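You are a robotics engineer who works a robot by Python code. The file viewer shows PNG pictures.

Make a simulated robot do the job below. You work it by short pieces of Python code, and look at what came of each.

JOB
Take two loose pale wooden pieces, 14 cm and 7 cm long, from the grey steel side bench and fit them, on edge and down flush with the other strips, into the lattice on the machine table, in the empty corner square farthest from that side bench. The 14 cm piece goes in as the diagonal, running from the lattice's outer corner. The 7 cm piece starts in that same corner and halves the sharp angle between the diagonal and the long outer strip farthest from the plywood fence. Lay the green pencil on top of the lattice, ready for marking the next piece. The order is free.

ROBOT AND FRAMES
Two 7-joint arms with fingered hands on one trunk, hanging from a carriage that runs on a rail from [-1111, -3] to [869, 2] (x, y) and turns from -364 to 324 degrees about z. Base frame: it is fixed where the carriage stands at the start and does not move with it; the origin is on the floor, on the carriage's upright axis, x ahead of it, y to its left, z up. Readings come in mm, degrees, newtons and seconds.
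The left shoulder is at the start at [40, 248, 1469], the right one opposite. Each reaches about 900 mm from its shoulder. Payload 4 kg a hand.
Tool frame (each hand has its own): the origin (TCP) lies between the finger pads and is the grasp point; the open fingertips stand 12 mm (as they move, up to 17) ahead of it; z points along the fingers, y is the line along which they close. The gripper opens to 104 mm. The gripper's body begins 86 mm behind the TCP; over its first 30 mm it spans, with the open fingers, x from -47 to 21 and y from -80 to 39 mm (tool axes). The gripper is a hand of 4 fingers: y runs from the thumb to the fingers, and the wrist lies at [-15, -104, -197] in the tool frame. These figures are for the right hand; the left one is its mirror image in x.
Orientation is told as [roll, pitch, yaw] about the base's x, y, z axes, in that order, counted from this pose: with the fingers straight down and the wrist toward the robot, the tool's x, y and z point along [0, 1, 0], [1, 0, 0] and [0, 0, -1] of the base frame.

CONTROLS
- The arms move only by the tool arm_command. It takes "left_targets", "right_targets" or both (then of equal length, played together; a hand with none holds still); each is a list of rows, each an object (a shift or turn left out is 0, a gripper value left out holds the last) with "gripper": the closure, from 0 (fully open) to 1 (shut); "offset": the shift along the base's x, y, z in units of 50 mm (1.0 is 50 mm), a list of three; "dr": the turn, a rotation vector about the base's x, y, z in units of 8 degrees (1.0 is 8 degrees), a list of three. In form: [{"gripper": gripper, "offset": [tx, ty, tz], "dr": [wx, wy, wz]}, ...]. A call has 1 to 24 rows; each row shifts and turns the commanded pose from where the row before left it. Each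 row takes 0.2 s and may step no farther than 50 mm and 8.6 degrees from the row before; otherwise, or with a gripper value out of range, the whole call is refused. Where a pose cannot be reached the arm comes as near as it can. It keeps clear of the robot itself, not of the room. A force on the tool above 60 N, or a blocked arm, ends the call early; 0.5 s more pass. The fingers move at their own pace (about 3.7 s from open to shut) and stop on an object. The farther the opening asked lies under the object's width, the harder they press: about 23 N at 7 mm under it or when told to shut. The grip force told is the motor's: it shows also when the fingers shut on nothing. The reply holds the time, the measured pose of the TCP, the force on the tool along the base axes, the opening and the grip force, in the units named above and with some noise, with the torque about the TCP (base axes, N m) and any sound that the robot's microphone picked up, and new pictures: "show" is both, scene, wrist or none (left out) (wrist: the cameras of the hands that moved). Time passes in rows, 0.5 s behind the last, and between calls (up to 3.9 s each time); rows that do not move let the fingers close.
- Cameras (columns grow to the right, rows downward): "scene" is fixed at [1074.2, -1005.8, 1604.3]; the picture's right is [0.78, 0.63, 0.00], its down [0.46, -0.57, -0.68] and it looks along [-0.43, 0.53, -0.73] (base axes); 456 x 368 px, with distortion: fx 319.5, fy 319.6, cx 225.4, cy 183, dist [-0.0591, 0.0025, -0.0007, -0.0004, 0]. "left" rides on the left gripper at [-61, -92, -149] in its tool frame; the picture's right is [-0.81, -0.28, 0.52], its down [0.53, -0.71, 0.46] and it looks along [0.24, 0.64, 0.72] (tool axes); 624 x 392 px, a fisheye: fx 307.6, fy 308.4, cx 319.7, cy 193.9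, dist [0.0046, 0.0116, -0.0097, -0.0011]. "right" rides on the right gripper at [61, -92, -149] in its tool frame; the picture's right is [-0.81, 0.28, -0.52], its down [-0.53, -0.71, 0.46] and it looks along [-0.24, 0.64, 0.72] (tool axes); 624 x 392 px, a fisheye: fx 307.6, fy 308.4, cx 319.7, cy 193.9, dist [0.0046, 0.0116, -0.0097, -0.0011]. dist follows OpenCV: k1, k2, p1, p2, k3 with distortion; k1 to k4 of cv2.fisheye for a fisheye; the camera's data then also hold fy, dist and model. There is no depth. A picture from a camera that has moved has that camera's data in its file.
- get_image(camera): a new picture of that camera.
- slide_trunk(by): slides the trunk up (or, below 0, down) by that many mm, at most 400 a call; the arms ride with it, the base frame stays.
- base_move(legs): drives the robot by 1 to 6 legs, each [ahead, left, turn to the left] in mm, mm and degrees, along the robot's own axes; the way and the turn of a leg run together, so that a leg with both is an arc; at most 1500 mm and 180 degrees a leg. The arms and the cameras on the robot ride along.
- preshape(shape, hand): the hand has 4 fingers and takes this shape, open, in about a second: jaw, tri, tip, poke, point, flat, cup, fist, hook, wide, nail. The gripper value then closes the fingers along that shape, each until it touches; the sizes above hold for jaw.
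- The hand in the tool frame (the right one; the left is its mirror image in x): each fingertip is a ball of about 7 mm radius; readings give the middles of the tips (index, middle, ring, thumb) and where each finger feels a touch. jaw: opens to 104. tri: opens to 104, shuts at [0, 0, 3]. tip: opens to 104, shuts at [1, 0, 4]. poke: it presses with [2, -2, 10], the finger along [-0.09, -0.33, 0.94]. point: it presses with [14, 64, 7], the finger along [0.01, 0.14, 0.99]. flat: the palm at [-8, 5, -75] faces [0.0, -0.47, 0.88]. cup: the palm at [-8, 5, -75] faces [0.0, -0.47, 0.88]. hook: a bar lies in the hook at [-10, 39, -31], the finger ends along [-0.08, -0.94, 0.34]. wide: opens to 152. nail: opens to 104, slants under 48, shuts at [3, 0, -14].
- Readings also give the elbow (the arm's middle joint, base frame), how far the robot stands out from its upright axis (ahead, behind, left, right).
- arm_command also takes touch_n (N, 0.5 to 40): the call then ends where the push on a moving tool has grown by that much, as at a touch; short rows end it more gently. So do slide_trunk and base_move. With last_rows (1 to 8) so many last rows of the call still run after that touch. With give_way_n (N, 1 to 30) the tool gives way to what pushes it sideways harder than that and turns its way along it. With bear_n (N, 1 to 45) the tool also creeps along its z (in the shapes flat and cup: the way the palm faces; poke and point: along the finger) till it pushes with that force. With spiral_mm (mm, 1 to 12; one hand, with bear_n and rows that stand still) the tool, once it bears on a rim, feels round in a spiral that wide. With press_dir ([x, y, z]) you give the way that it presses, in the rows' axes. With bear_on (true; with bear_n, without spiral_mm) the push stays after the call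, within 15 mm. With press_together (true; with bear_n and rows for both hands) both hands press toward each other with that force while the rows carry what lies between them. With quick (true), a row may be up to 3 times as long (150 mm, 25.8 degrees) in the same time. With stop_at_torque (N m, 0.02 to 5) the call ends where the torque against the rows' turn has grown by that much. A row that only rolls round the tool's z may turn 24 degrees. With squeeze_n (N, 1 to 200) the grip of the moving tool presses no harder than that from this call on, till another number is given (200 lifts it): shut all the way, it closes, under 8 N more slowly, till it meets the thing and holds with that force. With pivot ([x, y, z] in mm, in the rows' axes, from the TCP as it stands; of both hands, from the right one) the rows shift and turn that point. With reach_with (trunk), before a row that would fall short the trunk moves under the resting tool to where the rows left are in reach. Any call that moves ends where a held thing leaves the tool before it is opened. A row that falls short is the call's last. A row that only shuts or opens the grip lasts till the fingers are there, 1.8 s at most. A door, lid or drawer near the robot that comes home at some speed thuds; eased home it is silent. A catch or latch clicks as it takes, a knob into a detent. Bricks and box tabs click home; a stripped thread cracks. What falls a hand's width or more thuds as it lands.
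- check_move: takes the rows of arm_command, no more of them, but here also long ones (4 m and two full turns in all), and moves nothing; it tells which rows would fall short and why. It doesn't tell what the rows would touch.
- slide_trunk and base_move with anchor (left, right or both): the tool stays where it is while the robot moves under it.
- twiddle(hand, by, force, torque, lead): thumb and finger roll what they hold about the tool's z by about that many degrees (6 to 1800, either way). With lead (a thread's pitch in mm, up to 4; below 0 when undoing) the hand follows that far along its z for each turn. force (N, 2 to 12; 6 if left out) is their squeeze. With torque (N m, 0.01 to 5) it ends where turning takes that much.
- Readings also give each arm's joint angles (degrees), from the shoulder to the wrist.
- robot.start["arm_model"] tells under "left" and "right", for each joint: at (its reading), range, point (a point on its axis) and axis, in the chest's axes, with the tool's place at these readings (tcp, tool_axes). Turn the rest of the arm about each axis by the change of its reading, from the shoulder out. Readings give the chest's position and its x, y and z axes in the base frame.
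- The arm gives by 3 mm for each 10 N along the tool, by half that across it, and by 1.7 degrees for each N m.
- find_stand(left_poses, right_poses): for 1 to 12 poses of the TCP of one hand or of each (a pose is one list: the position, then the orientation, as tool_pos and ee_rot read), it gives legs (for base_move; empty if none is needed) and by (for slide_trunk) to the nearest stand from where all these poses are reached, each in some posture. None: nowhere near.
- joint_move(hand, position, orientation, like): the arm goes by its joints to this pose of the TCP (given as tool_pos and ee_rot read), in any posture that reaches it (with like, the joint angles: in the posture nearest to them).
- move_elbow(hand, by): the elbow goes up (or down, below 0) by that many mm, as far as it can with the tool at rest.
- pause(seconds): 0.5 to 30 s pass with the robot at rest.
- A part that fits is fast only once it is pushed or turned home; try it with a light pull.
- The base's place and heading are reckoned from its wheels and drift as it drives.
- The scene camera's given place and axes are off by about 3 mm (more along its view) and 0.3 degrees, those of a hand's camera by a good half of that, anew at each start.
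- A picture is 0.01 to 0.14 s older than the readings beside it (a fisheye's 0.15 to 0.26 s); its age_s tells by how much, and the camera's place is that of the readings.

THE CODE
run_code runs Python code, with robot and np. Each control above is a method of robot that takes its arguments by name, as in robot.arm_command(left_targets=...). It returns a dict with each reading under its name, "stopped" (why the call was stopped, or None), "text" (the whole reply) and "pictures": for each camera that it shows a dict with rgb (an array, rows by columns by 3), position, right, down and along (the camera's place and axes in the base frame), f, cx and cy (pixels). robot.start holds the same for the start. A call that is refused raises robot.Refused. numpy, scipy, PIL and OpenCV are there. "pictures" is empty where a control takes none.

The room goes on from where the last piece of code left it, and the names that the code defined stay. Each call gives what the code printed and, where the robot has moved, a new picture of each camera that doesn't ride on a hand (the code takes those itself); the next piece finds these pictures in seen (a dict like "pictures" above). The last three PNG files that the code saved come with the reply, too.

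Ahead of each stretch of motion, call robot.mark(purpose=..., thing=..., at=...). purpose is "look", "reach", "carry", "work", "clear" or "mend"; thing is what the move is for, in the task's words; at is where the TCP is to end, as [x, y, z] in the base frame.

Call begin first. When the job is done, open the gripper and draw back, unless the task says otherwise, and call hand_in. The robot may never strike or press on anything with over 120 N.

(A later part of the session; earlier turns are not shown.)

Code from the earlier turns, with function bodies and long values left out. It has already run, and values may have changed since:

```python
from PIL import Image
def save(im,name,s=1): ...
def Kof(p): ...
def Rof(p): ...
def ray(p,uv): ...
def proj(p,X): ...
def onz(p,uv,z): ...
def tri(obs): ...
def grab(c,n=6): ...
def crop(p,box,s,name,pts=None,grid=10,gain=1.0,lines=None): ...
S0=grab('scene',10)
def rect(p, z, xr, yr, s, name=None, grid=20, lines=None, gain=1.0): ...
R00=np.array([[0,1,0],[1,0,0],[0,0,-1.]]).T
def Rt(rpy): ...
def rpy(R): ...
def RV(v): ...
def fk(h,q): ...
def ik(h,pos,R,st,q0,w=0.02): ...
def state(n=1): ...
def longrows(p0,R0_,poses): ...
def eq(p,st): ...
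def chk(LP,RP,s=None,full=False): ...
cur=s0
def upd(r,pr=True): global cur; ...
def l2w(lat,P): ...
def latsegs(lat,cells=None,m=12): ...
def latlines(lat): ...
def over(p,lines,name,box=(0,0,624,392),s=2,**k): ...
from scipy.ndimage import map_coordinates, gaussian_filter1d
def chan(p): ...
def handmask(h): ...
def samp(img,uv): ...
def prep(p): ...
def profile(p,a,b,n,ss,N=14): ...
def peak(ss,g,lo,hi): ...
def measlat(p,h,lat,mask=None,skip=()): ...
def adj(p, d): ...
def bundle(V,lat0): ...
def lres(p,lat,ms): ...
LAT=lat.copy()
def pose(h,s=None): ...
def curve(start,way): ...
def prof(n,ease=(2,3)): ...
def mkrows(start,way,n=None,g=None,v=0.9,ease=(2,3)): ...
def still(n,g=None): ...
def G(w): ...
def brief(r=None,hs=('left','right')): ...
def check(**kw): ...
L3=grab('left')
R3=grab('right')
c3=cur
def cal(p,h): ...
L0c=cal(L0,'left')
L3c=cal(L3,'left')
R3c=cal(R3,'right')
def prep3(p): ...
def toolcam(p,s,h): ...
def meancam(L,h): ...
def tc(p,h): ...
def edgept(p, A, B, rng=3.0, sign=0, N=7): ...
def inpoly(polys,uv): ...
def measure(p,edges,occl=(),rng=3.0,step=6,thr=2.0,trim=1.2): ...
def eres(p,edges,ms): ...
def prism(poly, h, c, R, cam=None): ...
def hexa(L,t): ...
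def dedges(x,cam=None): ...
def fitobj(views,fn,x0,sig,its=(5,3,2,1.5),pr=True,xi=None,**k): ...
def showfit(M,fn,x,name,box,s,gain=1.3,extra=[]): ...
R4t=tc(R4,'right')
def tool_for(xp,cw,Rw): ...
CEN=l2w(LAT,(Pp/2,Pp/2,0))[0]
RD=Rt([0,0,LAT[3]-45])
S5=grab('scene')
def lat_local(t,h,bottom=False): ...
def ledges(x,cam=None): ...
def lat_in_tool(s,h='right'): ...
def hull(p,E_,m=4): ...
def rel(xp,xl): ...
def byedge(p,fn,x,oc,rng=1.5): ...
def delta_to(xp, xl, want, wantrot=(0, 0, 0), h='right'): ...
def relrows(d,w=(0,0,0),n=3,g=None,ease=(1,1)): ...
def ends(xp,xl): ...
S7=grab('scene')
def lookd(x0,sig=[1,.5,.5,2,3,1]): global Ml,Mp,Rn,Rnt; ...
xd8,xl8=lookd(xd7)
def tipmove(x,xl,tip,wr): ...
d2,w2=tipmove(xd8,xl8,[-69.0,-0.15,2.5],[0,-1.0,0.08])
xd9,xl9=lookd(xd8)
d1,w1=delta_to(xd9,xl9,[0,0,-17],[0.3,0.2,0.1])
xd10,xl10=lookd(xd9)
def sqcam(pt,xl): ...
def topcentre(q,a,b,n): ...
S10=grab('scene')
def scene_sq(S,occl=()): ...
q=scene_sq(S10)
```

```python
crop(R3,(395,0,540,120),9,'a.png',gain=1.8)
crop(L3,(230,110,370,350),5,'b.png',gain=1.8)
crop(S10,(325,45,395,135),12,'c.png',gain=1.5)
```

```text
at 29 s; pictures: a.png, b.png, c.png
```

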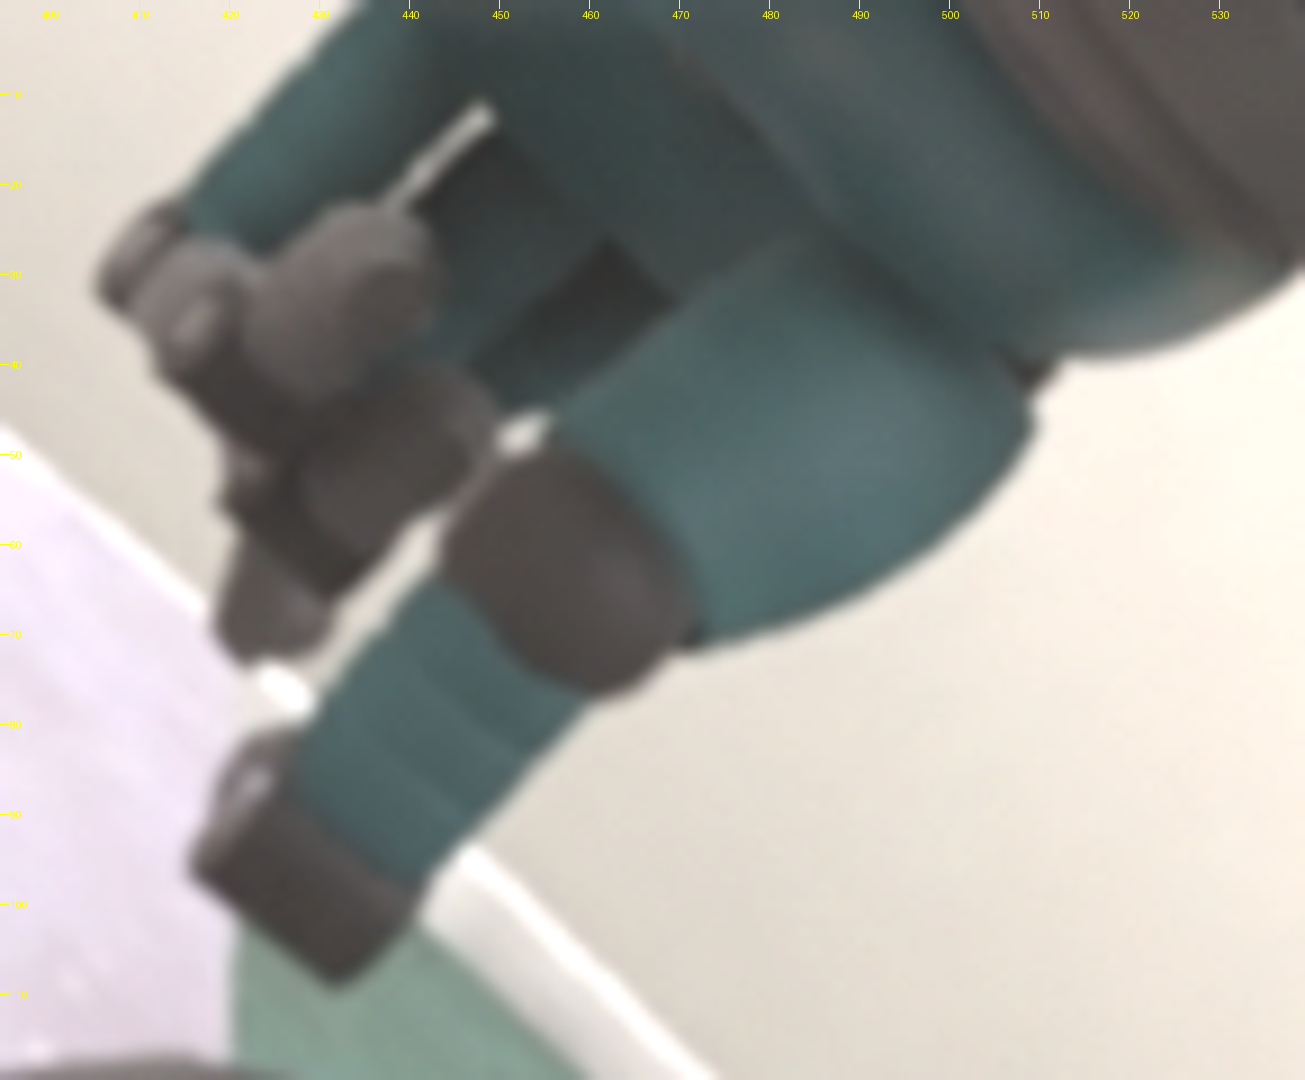

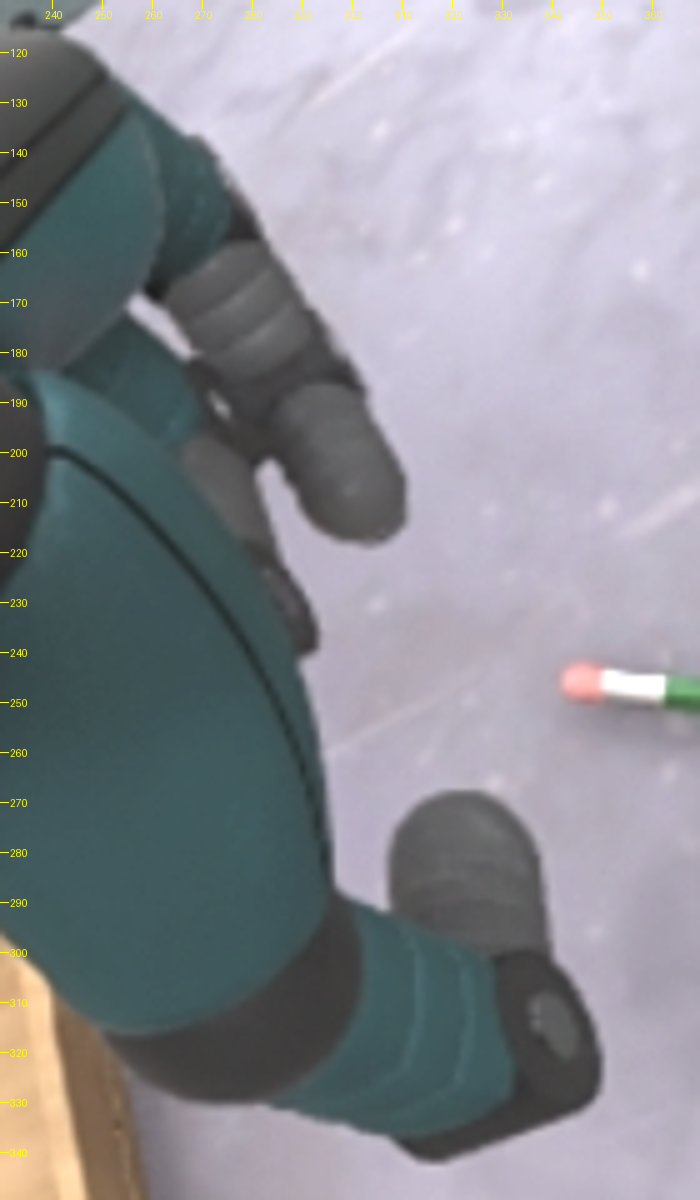

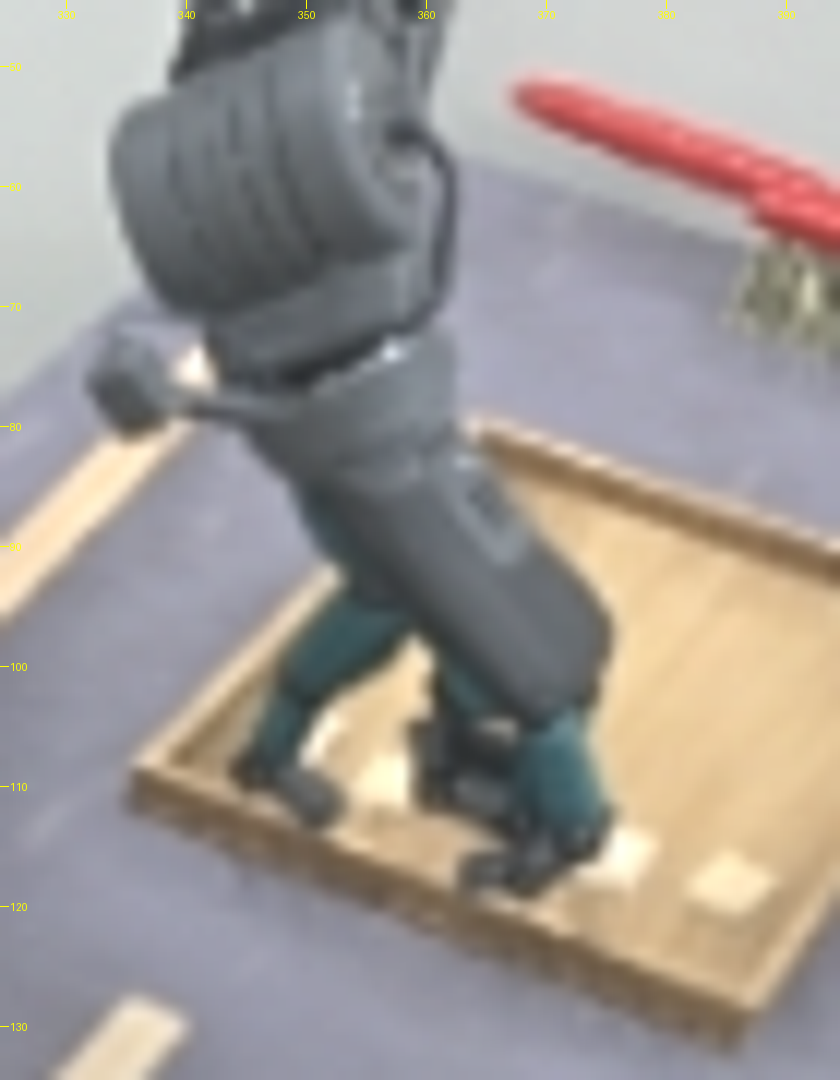

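```python
np.set_printoptions(precision=1)
A_=tc(L3,'left');B_=toolcam(R3c,c3,'left');C_=toolcam(cal(S10,'scene'),c3,'left')
T={'thumb tip':[(A_,(322.5,282)),(C_,(351,112))],
'thumb IP':[(A_,(330,323)),(B_,(429,95)),(C_,(345.7,109))],
'thumb MCP':[(A_,(275,303)),(B_,(458,63)),(C_,(349.5,102))],
'index tip':[(A_,(300,207.5)),(B_,(425,68)),(C_,(364.5,117.3))],
'index DIP':[(A_,(289,186)),(C_,(368.3,117))],
'index PIP':[(A_,(268,154)),(C_,(373,113))],
'index MCP':[(A_,(235,143)),(C_,(370,102))],
'mid PIP':[(A_,(265,195)),(B_,(428,50)),(C_,(366,112))],
'mid DIP':[(A_,(278,240)),(B_,(430,56)),(C_,(360.5,110))]}
for k,o in T.items(): print(k,*tri(o))
def onx(p,uv,x):
    d=ray(p,uv)[0];return p['position']+d*(x-p['position'][0])/d[0]
print('ring',onx(B_,(416,34),28),onx(B_,(422,41),26),onx(B_,(435,31),25.3))
print('right tri: idx DIP',onx(R4t,(308,211),16),'PIP',onx(R4t,(331,178),19),'thumb IP',onx(R4t,(304,265),8),'thumb MCP',onx(R4t,(348,275),-3))
# 7 cm piece: local x from sharp tip to blunt end, z across the width, y thickness
def spoly(L,t,b): 
    k=t/2/np.tan(np.radians(22.5));return [(L,0),(L-b,t/2),(k,t/2),(0,0),(k,-t/2),(L-b,-t/2)]
RFLAT=np.array([[0,1,0],[0,0,1],[1,0,0.]]).T
def sflat(x,cam=None): return prism(spoly(x[6],x[7],x[9]),x[8],x[:3],RV(x[3:6])@RFLAT,cam)
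xs0=[745.5,76,763.5,0,0,0,72,6,24,1]
xsb,M=fitobj([(L3c,[]),(R3c,[[(305,195),(328,168),(400,168),(400,260),(305,260)]]),(L0c,[[(270,190),(288,212),(293,225),(270,225)]])],sflat,xs0,[3,3,3,.01,.01,2,2,2,.05,.5],its=(2,1.5,1.5))
showfit(M[1],sflat,xsb,'a.png',(280,150,340,205),14);showfit(M[0],sflat,xsb,'b.png',(355,320,465,392),10)
```

```text
thumb tip [ -1.1 -27.4 -14.6] [array([1.9, 1. ]), array([ 0.3, -0.1])]
thumb IP [  1.4 -50.  -18.3] [array([-0.3,  1. ]), array([0.2, 3.5]), array([ 0.7, -0.4])]
thumb MCP [  3.8 -44.8 -52.7] [array([3.4, 0.8]), array([-0.7,  3.4]), array([ 0.8, -0.8])]
index tip [ -0.1  26.3 -12.7] [array([0.1, 0.4]), array([ 0.3, -0.7]), array([-0.1,  0.2])]
index DIP [ -1.   39.4 -21.1] [array([-0.2, -0.1]), array([-0.,  0.])]
index PIP [ -3.3  50.1 -44.1] [array([-2. , -0.7]), array([-0.3,  0.3])]
index MCP [ -5.5  26.  -80.5] [array([-5.9, -1.9]), array([-0.6,  0.7])]
mid PIP [  9.4  26.3 -31.8] [array([4. , 7.5]), array([ 3.2, -1.3]), array([0.9, 0.1])]
mid DIP [ 10.8   1.1 -30.4] [array([-1.3, -0.5]), array([-0.2,  1.7]), array([ 0.1, -0.2])]
ring [ 28.   37.6 -30.3] [ 26.    4.5 -36.7] [ 25.3  -1.1 -53.1]
right tri: idx DIP [16.  18.7 -7.4] PIP [ 19.   26.4 -33.9] thumb IP [  8.  -16.5 -10.8] thumb MCP [ -3.  -25.6 -40. ]
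fit [745.96  76.5  763.2   -0.    -0.     0.24  71.51   6.19  23.9    0.38] 
 sd [0.08 0.1  0.17 0.01 0.01 0.1  0.21 0.31 0.07 0.23] [(43, np.float64(0.09)), (9, np.float64(0.18)), (13, np.float64(0.49))]
at 29 s; pictures: a.png, b.png
```

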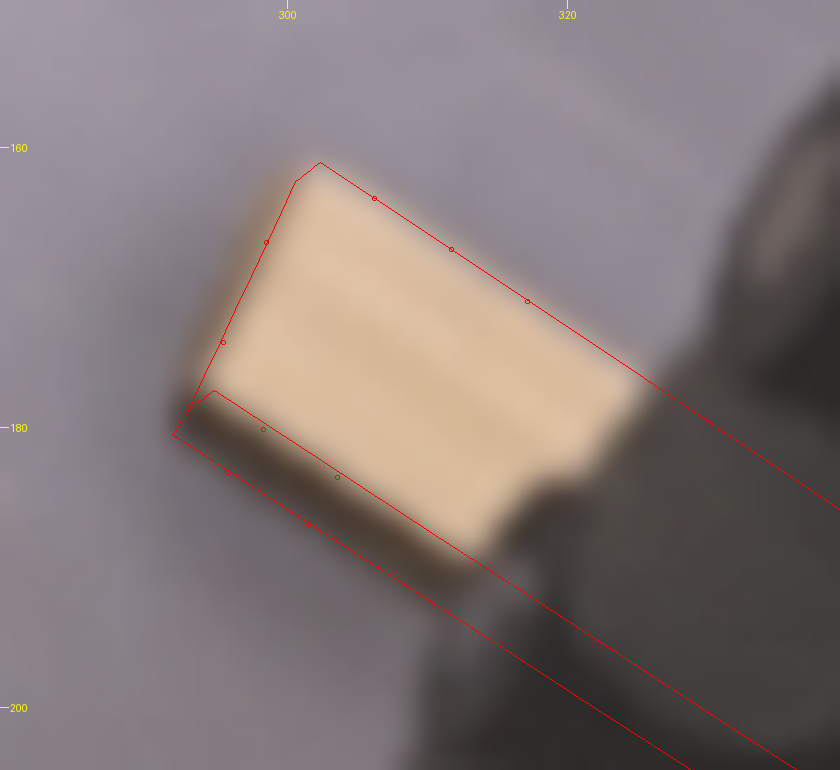

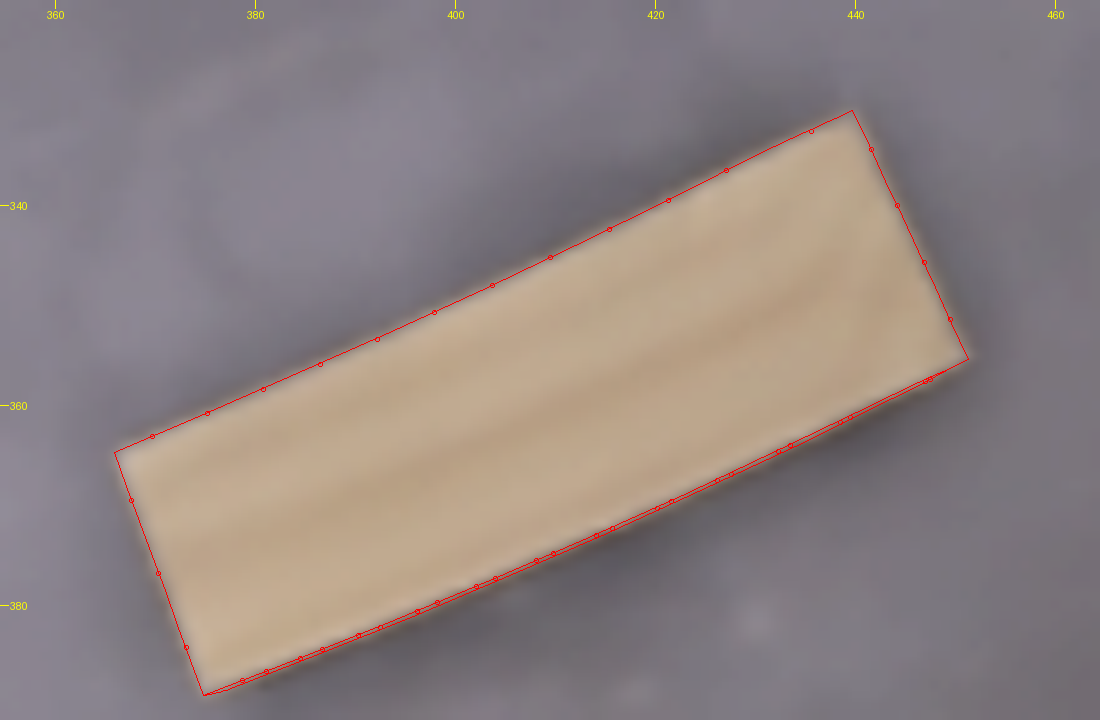

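```python
def chain(pts,nm):
    out=[]
    for i,(a,b) in enumerate(zip(pts[:-1],pts[1:])):
        for f in np.linspace(0,1,8): out.append((np.array(a)*(1-f)+np.array(b)*f,nm+str(i)))
    return out
def body(s):
    return chain([(-8*s,26,-78,13),(0,-50,-140,24),(15*s,-104,-197,52)],'palmA')+chain([(32*s,24,-79,13),(25*s,-50,-140,24)],'palmB')+chain([(-61*s,-92,-155,20),(0,-70,-150,10)],'cam')+chain([(25*s,-7,-55,7),(26*s,2,-35,8),(27*s,27,-36,9),(32*s,24,-79,11)],'ring')
def lefthand(w=24):
    e=(w-24)/2
    return body(1)+chain([(-1,-20-e,-14.5,7),(1,-42-e,-20,9),(4,-40-e*.6,-53,12),(8,-33,-95,16)],'thumb')+chain([(-1,19+e,-14,7),(-1,33+e,-21,8),(-3,47+e*.5,-42,9),(-8,26,-78,12)],'index')+chain([(9.4,-4,-46,7),(10,1,-29,8),(10,27,-32,9),(12,26,-76,11)],'mid')
def righthand(w):
    e=w/2
    return body(-1)+chain([(0,-e-7,2.5,7),(0,-e-14,-17,9),(-3,-e*.6-25,-45,12),(-8,-33,-95,16)],'thumb')+chain([(8,e+7,3.5,7),(9,e+16,-9,8),(10,e*.7+27,-33,9),(10,26,-78,12)],'index')+chain([(-8.5,e+7,3.3,7),(-9,e+18,-9,8),(-10,e*.7+30,-32,9),(-12,26,-76,11)],'mid')
def clear(Lp,Rp,wl=24,wr=20):
    a=lefthand(wl);b=righthand(wr);A=np.array([x[0] for x in a]);B=np.array([x[0] for x in b])
    PA=A[:,:3]@Lp[1].T+Lp[0];PB=B[:,:3]@Rp[1].T+Rp[0]
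    D=np.linalg.norm(PA[:,None]-PB[None],axis=2)-A[:,3][:,None]-B[:,3][None];i,j=np.unravel_index(D.argmin(),D.shape)
    return round(float(D.min()),1),a[i][1],b[j][1]
def ho(opt,dL,aL,dR,aR,depth=8):
    RL=RV([90*opt,0,0])@RV([0,aL,0]);pL=np.array([dL,3*opt,12])-RL@np.array([-1,0,-14.3])
    RR=RV([0,-aR,0]);pR=np.array([dR,0,depth])-RR@np.array([0,0,3])
    return (pL,RL),(pR,RR)
for opt in(1,-1):
    for dL in(16,22):
        for aL in(0,15):
            print(opt,dL,aL,[clear(*ho(opt,dL,aL,55,aR)) for aR in(0,10,20)])
```

```text
1 16 0 [(-11.1, 'thumb1', 'ring1'), (-4.5, 'ring0', 'mid0'), (-3.4, 'ring0', 'mid0')]
1 16 15 [(-5.0, 'thumb0', 'ring1'), (2.5, 'thumb0', 'ring1'), (3.6, 'ring0', 'mid0')]
1 22 0 [(-16.5, 'thumb1', 'ring1'), (-8.4, 'thumb1', 'ring1'), (-3.9, 'ring0', 'mid0')]
1 22 15 [(-11.0, 'thumb0', 'ring1'), (-3.3, 'thumb0', 'ring1'), (0.9, 'ring0', 'mid0')]
-1 16 0 [(-7.8, 'ring1', 'thumb1'), (-3.7, 'ring1', 'thumb1'), (-1.3, 'ring1', 'thumb0')]
-1 16 15 [(-0.7, 'ring1', 'thumb1'), (3.8, 'ring1', 'thumb1'), (7.2, 'ring1', 'thumb0')]
-1 22 0 [(-13.7, 'ring1', 'thumb1'), (-9.6, 'ring1', 'thumb1'), (-6.7, 'ring1', 'thumb0')]
-1 22 15 [(-5.9, 'ring1', 'thumb1'), (-1.9, 'ring1', 'thumb1'), (1.9, 'ring1', 'thumb0')]
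at 29 s; pictures: none, as the robot has not moved
```

```python
def righthand(w):
    e=w/2
    return body(-1)+chain([(0,-e-7,2.5,7),(0,-e-14,-17,9),(-3,-e*.6-25,-45,12),(-8,-33,-95,16)],'thumb')+chain([(1,e+7,3.5,7),(2,e+16,-9,8),(4,e*.7+27,-33,9),(8,26,-78,12)],'index')+chain([(-9.4,-4,-46,7),(-10,1,-29,8),(-10,27,-32,9),(-12,26,-76,11)],'mid')
for dL in(18,22):
    for aL in(0,10,15):
        print(dL,aL,[clear(*ho(-1,dL,aL,61,aR,6.5),wr=18) for aR in(0,10,15,20)])
def hoposes(c,psi,phi,dL=19,aL=10,dR=61,aR=15,depth=6.5):
    Rp=Rt([0,0,psi])@RV([phi,0,0]);Lp,Rp_=ho(-1,dL,aL,dR,aR,depth)
    return (c+Rp@Lp[0],Rp@Lp[1]),(c+Rp@Rp_[0],Rp@Rp_[1])
ST=(350,-19.9,1313)
for c,psi,phi in[((720,-170,980),-60,30),((700,-200,1000),-50,20),((720,-170,960),-70,40)]:
    Lh,Rh=hoposes(np.array(c),psi,phi);print(c,psi,phi,Lh[0],rpy(Lh[1]),Rh[0],rpy(Rh[1]))
    for h,H in(('left',Lh),('right',Rh)):
        q,e,pts=ik(h,H[0],H[1],ST,np.array(cur[h+'_joint angles']));print(' ',h,q,round(e,1),'elbow',pts[3],'wrist',pts[5])
    Rpick=R00@RV([0,10,0]);pr=pose('right')
    pre=(Rh[0]-Rh[1][:,2]*35,Rh[1])
    chk([([757,96,755],Rpick),([750,60,830],Rpick),Lh,Lh],[(pr[0]+[0,0,60],pr[1]),([720,-450,1020],Rh[1]),pre,Rh])
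```

```text
18 0 [(-3.6, 'ring1', 'thumb1'), (0.5, 'ring1', 'thumb1'), (2.2, 'ring1', 'thumb0'), (2.7, 'ring1', 'thumb0')]
18 10 [(1.0, 'ring1', 'thumb1'), (5.2, 'ring1', 'thumb1'), (7.2, 'ring1', 'thumb1'), (8.2, 'ring1', 'thumb0')]
18 15 [(3.7, 'ring1', 'thumb1'), (8.0, 'ring1', 'thumb1'), (9.9, 'ring1', 'thumb1'), (11.2, 'ring1', 'thumb0')]
22 0 [(-7.5, 'ring1', 'thumb1'), (-3.5, 'ring1', 'thumb1'), (-1.7, 'ring1', 'thumb0'), (-1.0, 'ring1', 'thumb0')]
22 10 [(-2.6, 'ring1', 'thumb1'), (1.3, 'ring1', 'thumb1'), (3.3, 'ring1', 'thumb1'), (4.7, 'ring1', 'thumb0')]
22 15 [(0.1, 'ring1', 'thumb1'), (4.2, 'ring1', 'thumb1'), (6.1, 'ring1', 'thumb1'), (7.6, 'ring1', 'thumb0')]
(720, -170, 980) -60 30 [ 741.2 -161.8  964.2] [ 10. -60. -60.] [ 772.6 -137.6  976.9] [-15.  30. -60.]
  left [ 23.4  40.6 -82.4 114.3 -82.1 -48.6 107.8] 0.0 elbow [ 638.9  359.4 1070.2] wrist [612.9  21.4 972.2]
  right [  57.1    9.7  -68.7   87.4   52.1 -115.    98.4] 0.0 elbow [ 555.9 -367.1 1145.9] wrist [ 807.6 -125.2 1197.5]
every row is in reach
(700, -200, 1000) -50 20 [ 721.2 -190.3  985. ] [ 10. -70. -50.] [ 746.5 -159.3  996.6] [-15.  20. -50.]
  left [ 25.8  29.2 -90.1 107.7 -87.1 -68.3 105.4] 0.0 elbow [ 639.   299.2 1044.5] wrist [564.3 -33.7 954.2]
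  right [  64.3   15.8  -78.6  100.3   52.8 -115.    99.3] 0.0 elbow [ 556.9 -402.1 1179.6] wrist [ 754.1 -111.7 1215.1]
every row is in reach
(720, -170, 960) -70 40 [ 741.3 -162.9  943.8] [ 10. -50. -70.] [ 777.3 -146.7  957.2] [-15.  40. -70.]
  left [ 15.5  42.3 -68.1 115.9 -71.6 -25.4  97.1] 0.0 elbow [ 614.7  378.2 1066.3] wrist [648.5  35.2 990.4]
  right [  50.5   10.7  -59.6   83.2   53.7 -113.    99.4] 0.0 elbow [ 535.5 -367.8 1118.9] wrist [ 826.9 -176.5 1173.4]
every row is in reach
at 29 s; pictures: scene
```

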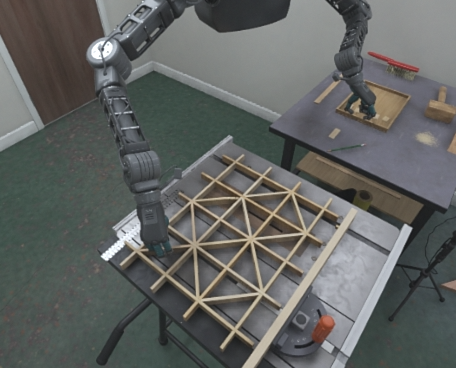

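```python
p0,r0=pose('right')
robot.mark(purpose='clear',thing='14 cm piece',at=[float(a) for a in p0+[3,20,55]])
rr=[{'offset':[0,0,1.5/50],'gripper':G(20)}]+still(2,G(20))+mkrows((p0,r0),[(p0+[0,0,22],r0),(p0+[3,20,55],r0)],n=5,g=G(30),ease=(2,1))
upd(robot.arm_command(right_targets=still(1,G(16))+rr[3:]),False);brief(hs=['right'])
upd(robot.preshape(shape='tip',hand='right'),False)
R11=grab('right');c11=cur;S11=grab('scene')
AL=12;Rpick=R00@RV([0,AL,0])
tipsL=np.array([-1.3,-0.7,-14.5])
hov=np.array([757.9,76.5+19,760.5+7+16])-Rpick@tipsL
robot.mark(purpose='reach',thing='7 cm piece',at=[float(a) for a in hov-[0,0,16]])
lr=mkrows(pose('left'),[(hov+[12,2,40],R00@RV([0,AL*.8,0])),(hov,Rpick)],n=7,g=G(35))
check(left_targets=lr)
upd(robot.arm_command(left_targets=lr),False);brief()
L12=grab('left');c12=cur
save(R11['rgb'],'a.png',2)
over(cal(L12,'left'),[np.linspace(a,b,5) for a,b in sflat(xsb)],'b.png',(220,160,420,360),5,gain=1.3)
```

```text
t 31.9 stopped None
  right joints allow a turn about the tool's z of : [120.0, -80.0]
right tool_pos=[676.4, -739.6, 933.3] ee_rot=[5.4, -2.5, -43.6] contact_force=[-0.1, 0.4, -0.1] torque=[-0.01, 0.0, 0.0] width=31.5 grasp_force=0.2 fingertips=[[9.1, 21.3, 4.2], [-9.3, 21.9, 4.1], [-24.6, -7.3, -54.8], [-0.4, -22.6, 3.1]] joint angles=[20.9, 72.8, -34.4, 82.2, 55.9, -39.2, 38.7]
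every row is in reach
t 40.4 stopped None
  left joints allow a turn about the tool's z of : [270.0, -90.0]
left tool_pos=[758.8, 98.2, 769.5] ee_rot=[12.1, -0.1, -0.2] contact_force=[0.1, -0.1, 1.4] torque=[0.01, 0.0, -0.01] width=35.9 grasp_force=0.0 fingertips=[[-2.0, 24.3, -13.9], [9.4, -4.0, -46.0], [25.3, -6.9, -55.4], [-0.2, -25.7, -14.7]] joint angles=[4.8, 44.3, -58.2, 114.3, -12.3, -83.8, 81.5]
right tool_pos=[676.5, -739.2, 933.2] ee_rot=[5.4, -2.5, -43.6] contact_force=[-0.1, -0.1, 0.4] torque=[0.01, 0.01, -0.02] width=97.3 grasp_force=0.1 fingertips=[[0.1, 58.6, 1.7], [-8.8, -3.6, -47.3], [-24.6, -7.3, -54.8], [-0.5, -60.2, 2.6]] joint angles=[21.0, 72.8, -34.5, 82.3, 56.0, -39.3, 38.6]
at 43 s; pictures: scene, a.png, b.png
```

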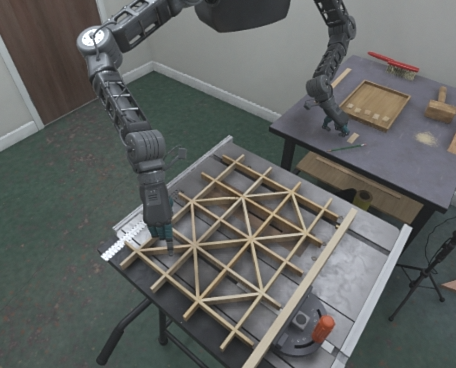

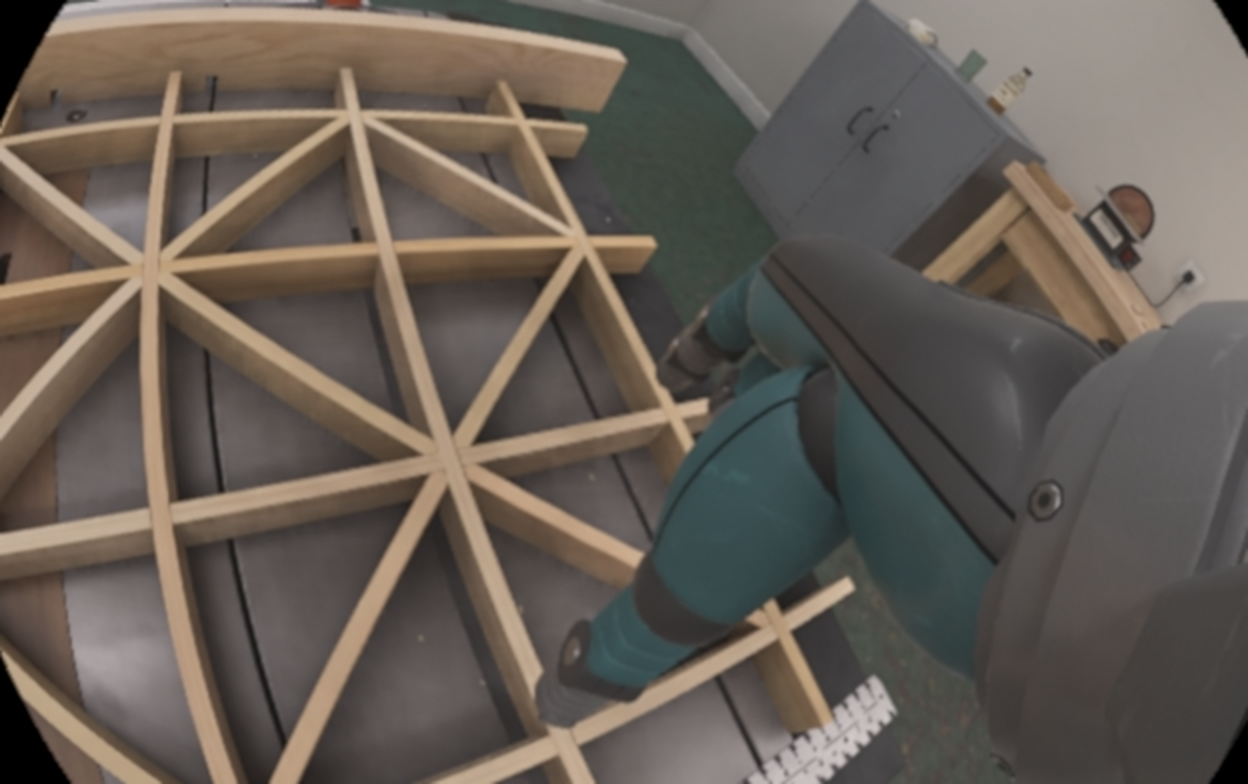

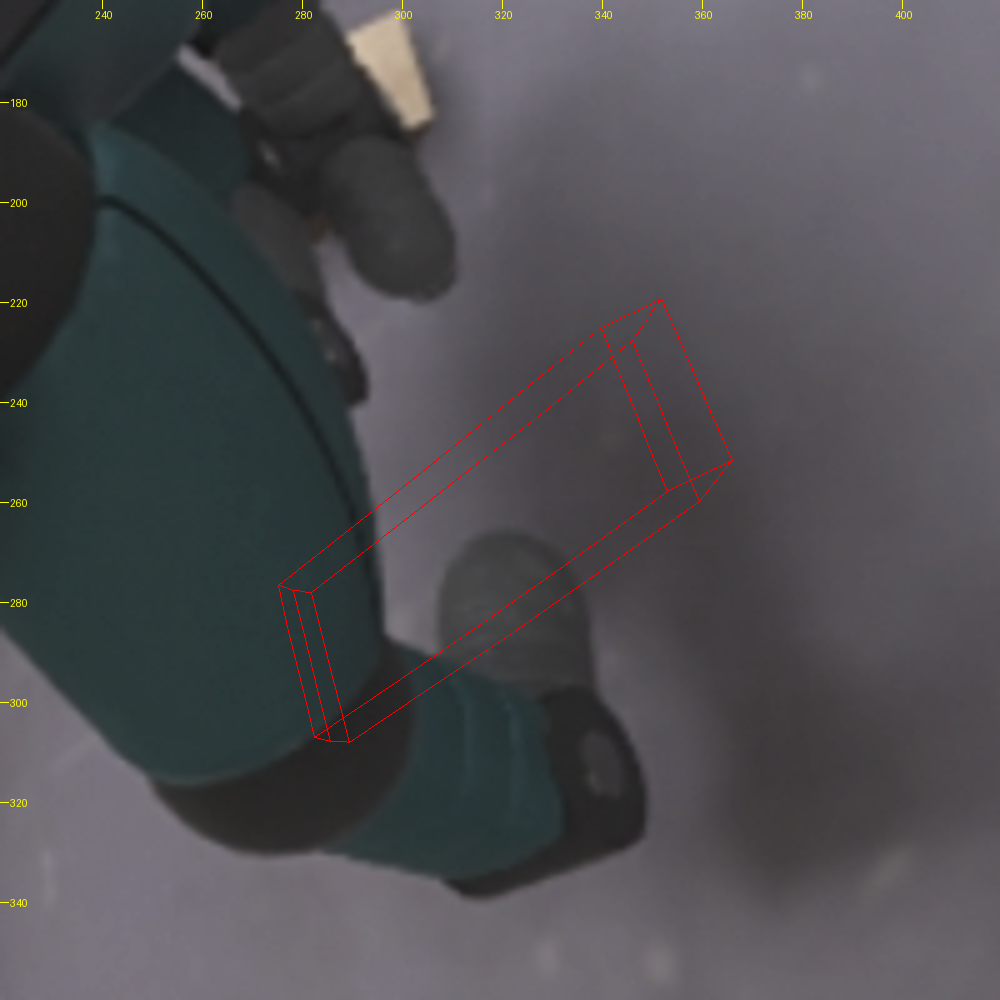

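```python
S12=grab('scene')
ims=[]
for S in (S0,S5,S7,S10,S11,S12):
    ims.append(np.array(Image.fromarray(S['rgb']).crop((300,95,385,165)).resize((510,420),Image.BICUBIC)))
Image.fromarray(np.vstack([np.hstack(ims[:3]),np.hstack(ims[3:])])).save('a.png')
save(L12['rgb'],'b.png',2)
print(c12['text'])
rect(cal(S12,'scene'),766,(700,920),(-20,240),4,'c.png')
```

```text
time_s: 40.4
left_tool_pos: [758.8, 98.2, 769.5]
left_ee_rot: [12.1, -0.1, -0.2]
left_contact_force: [0.1, -0.1, 1.4]
left_torque: [0.01, 0.0, -0.01]
left_width: 35.9
left_grasp_force: 0.0
left_shape: nail
left_fingertips: [[-2.0, 24.3, -13.9], [9.4, -4.0, -46.0], [25.3, -6.9, -55.4], [-0.2, -25.7, -14.7]]
left_joint angles: [4.8, 44.3, -58.2, 114.3, -12.3, -83.8, 81.5]
left_elbow: [576.4, 403.0, 1065.2]
right_tool_pos: [676.5, -739.2, 933.2]
right_ee_rot: [5.4, -2.5, -43.6]
right_contact_force: [-0.1, -0.1, 0.4]
right_torque: [0.01, 0.01, -0.02]
right_width: 97.3
right_grasp_force: 0.1
right_shape: tip
right_fingertips: [[0.1, 58.6, 1.7], [-8.8, -3.6, -47.3], [-24.6, -7.3, -54.8], [-0.5, -60.2, 2.6]]
right_joint angles: [21.0, 72.8, -34.5, 82.3, 56.0, -39.3, 38.6]
right_elbow: [257.1, -556.0, 1216.3]
left joints allow a turn about the tool's z of: [270.0, -90.0]
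trunk travel left (down, up): [-435.0, 328.0]
robot x, y, heading: [351.5, -0.4, -19.8]
stands out: [625.0, 94.0, 534.0, 644.0]
chest position: [348.8, 1.1, 1312.8]
chest axes: [[0.9399, -0.3414, 0.0], [0.3414, 0.9399, 0.0001], [-0.0001, -0.0001, 1.0]]
at 47 s; pictures: a.png, b.png, c.png
```

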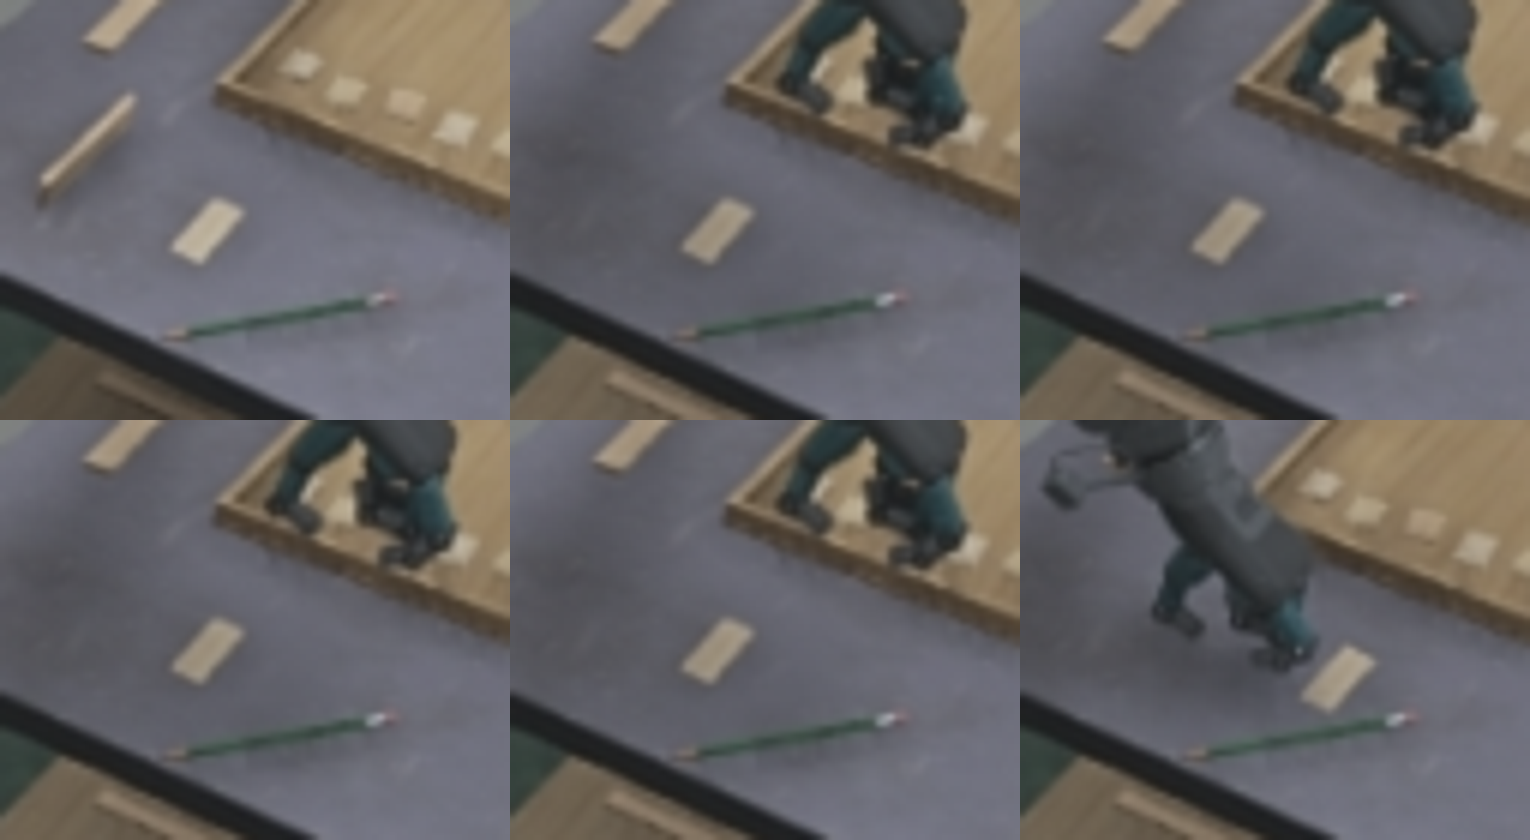

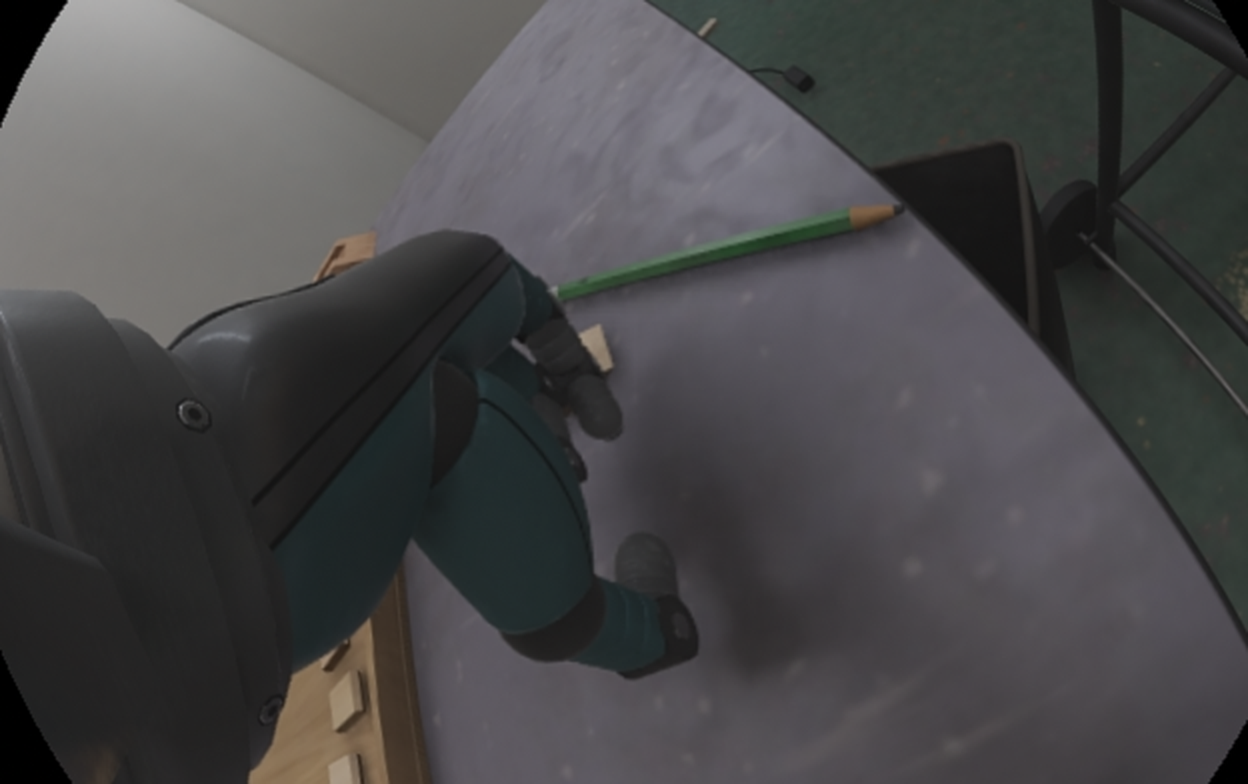

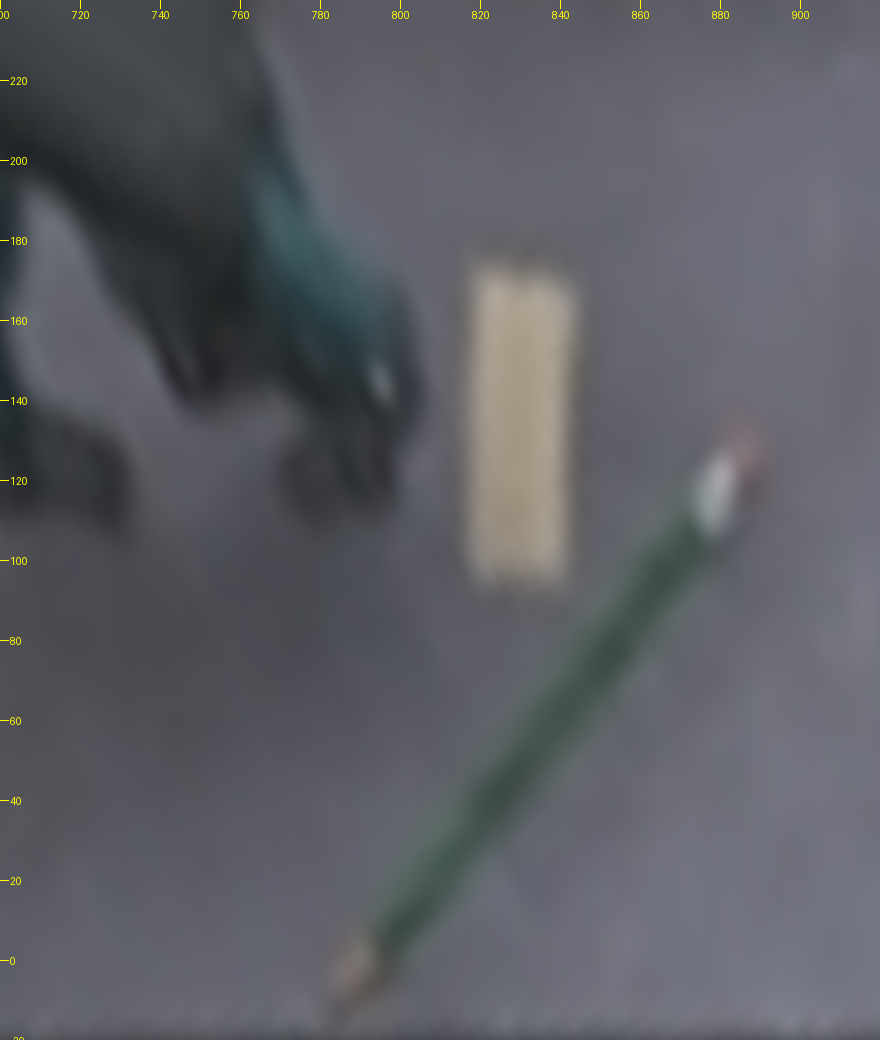

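```python
L12c=cal(L12,'left')
print(onz(L12c,[(306.7,183),(300,161.5)],763.3))
xs1=xsb.copy();xs1[:2]=[817.8,98.8];xs1[5]=-1.2
def grip_pt(x,d): return x[:3]+RV(x[3:6])@RFLAT@np.array([d,0,12])
g=grip_pt(xs1,19);Rpick=Rt([0,0,xs1[5]])@RV([0,AL,0])
hov=np.array([g[0]-1,g[1],760.5+7+14])-Rpick@tipsL
robot.mark(purpose='reach',thing='7 cm piece',at=[float(a) for a in hov-[0,0,14]])
p0,r0=pose('left')
lr=mkrows((p0,r0),[((p0+hov)/2+[0,0,6],Rpick),(hov,Rpick)],n=5,g=G(32),ease=(1,2))
upd(robot.arm_command(left_targets=lr),False);brief(hs=['left'])
L13=grab('left');c13=cur
over(cal(L13,'left'),[np.linspace(a,b,5) for a,b in sflat(xs1)],'b.png',(220,140,420,340),5,gain=1.3)
```

```text
[[821.   98.3 763.3]
 [844.7  97.5 763.3]]
t 49.2 stopped None
  left joints allow a turn about the tool's z of : [250.0, -110.0]
left tool_pos=[829.1, 123.4, 768.6] ee_rot=[12.2, 0.1, -0.6] contact_force=[0.3, 0.7, 0.4] torque=[0.03, 0.01, -0.02] width=31.1 grasp_force=0.1 fingertips=[[-2.2, 23.1, -12.7], [9.4, -4.0, -46.0], [25.3, -6.9, -55.4], [-1.5, -24.0, -14.9]] joint angles=[8.9, 46.6, -53.6, 108.0, -5.3, -76.0, 76.5]
at 52 s; pictures: scene, b.png
```

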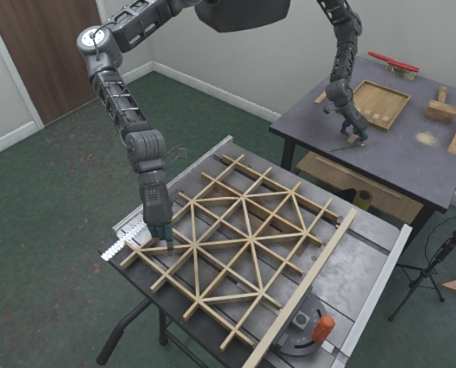

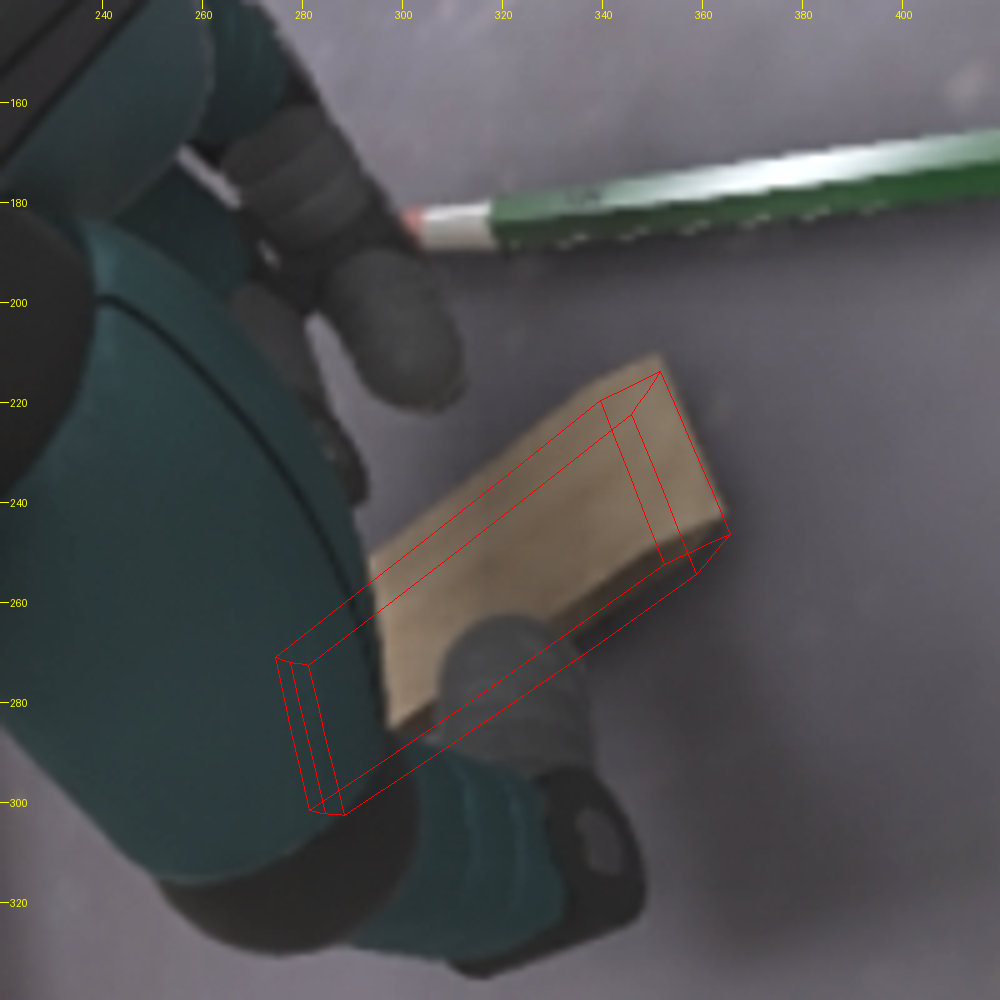

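```python
np.set_printoptions(precision=2)
L13c=cal(L13,'left')
OCL=[[(200,100),(270,130),(303,185),(315,215),(305,226),(296,228),(298,255),(301,282),(305,270),(315,259),(330,259),(340,275),(355,330),(200,392)]]
xs2,M=fitobj([(L13c,OCL)],sflat,np.r_[820.3,98.8,763.2,0,0,-1.2,71.5,6,24,0.4],[3,3,1.0,.01,.01,2,.01,1,.02,.01],its=(3,2,1.5))
showfit(M[0],sflat,xs2,'a.png',(270,170,400,310),7)
t,R=pose('left');ft=np.array(cur['left_fingertips'])@R.T+t
print('grip pt',grip_pt(xs2,19),'tips',ft[0],ft[3])
print('pencil',onz(L13c,[(318,184.5),(418,172)],764))
```

```text
fit [820.52  98.51 762.91   0.     0.    -1.98  71.5    6.82  24.     0.4 ] 
 sd [0.34 0.26 0.51 0.01 0.01 0.22 0.01 0.19 0.02 0.01] [(22, np.float64(0.08))]
grip pt [833.17 117.08 762.91] tips [852.17 118.32 780.51] [805.08 119.04 782.89]
pencil [[879.35 111.92 764.  ]
 [833.5   51.24 764.  ]]
at 52 s; pictures: a.png
```

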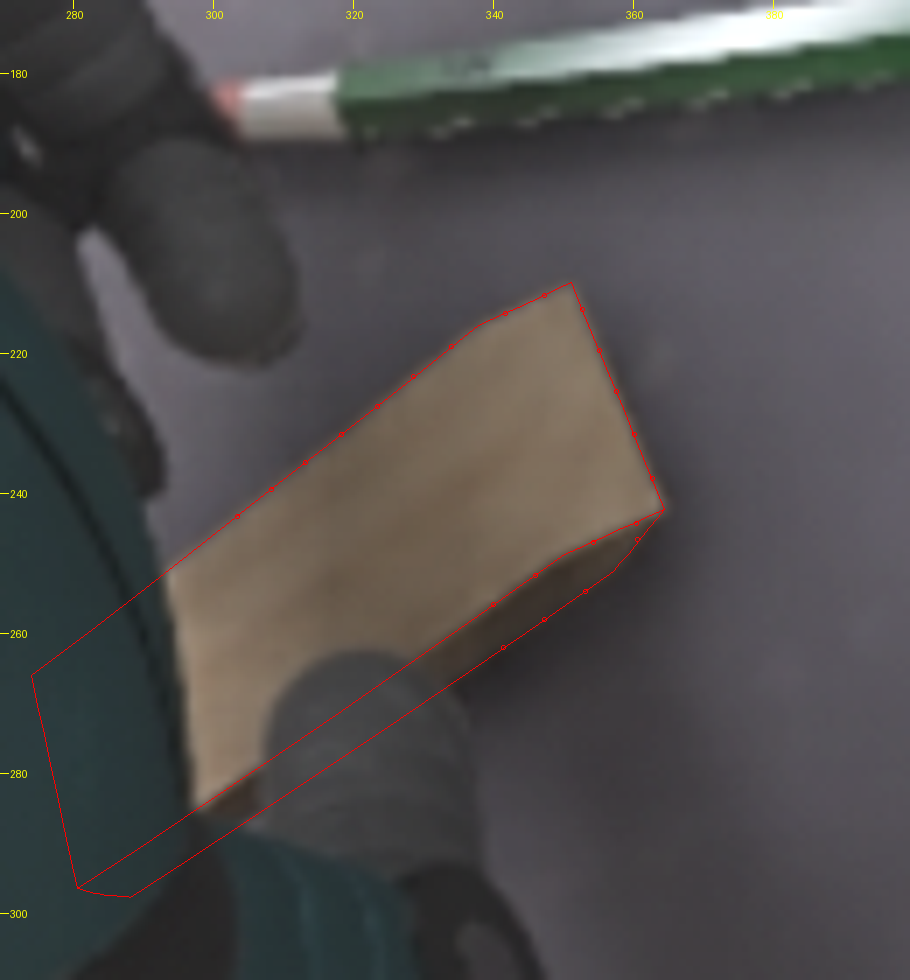

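```python
robot.mark(purpose='reach',thing='7 cm piece',at=[833.3,122,753.5])
lr=relrows([4.6,-1.5,-6],[0,-1.3,-1.3],2,ease=(0,0))+relrows([0,0,-12],n=6,ease=(0,3))
upd(robot.arm_command(left_targets=lr,touch_n=2.5),False);brief(hs=['left'])
L14=grab('left');c14=cur
crop(L14,(240,140,440,340),5,'a.png',gain=1.4,grid=20)
```

```text
t 54.3 stopped stopped in row 6 (left hand): the force on the tool changed by as much as was asked; the commanded pose now lies on the row's line, as far along as the tool got
  left_touch : [[-6.8, 19.0, -6.1], None, None, None]
  left joints allow a turn about the tool's z of : [250.0, -120.0]
  stopped in row 6 (left hand) : the force on the tool changed by as much as was asked; the commanded pose now lies on the row's line, as far along as the tool got
left tool_pos=[834.3, 121.7, 755.3] ee_rot=[12.0, -1.1, -2.3] contact_force=[-1.0, -0.3, 1.2] torque=[-0.04, 0.02, 0.01] width=31.2 grasp_force=0.0 fingertips=[[-2.1, 23.4, -14.5], [9.4, -4.0, -46.0], [25.3, -6.9, -55.4], [-1.5, -24.0, -14.9]] joint angles=[8.8, 45.8, -54.3, 105.2, -7.5, -72.8, 76.6]
at 57 s; pictures: scene, a.png
```

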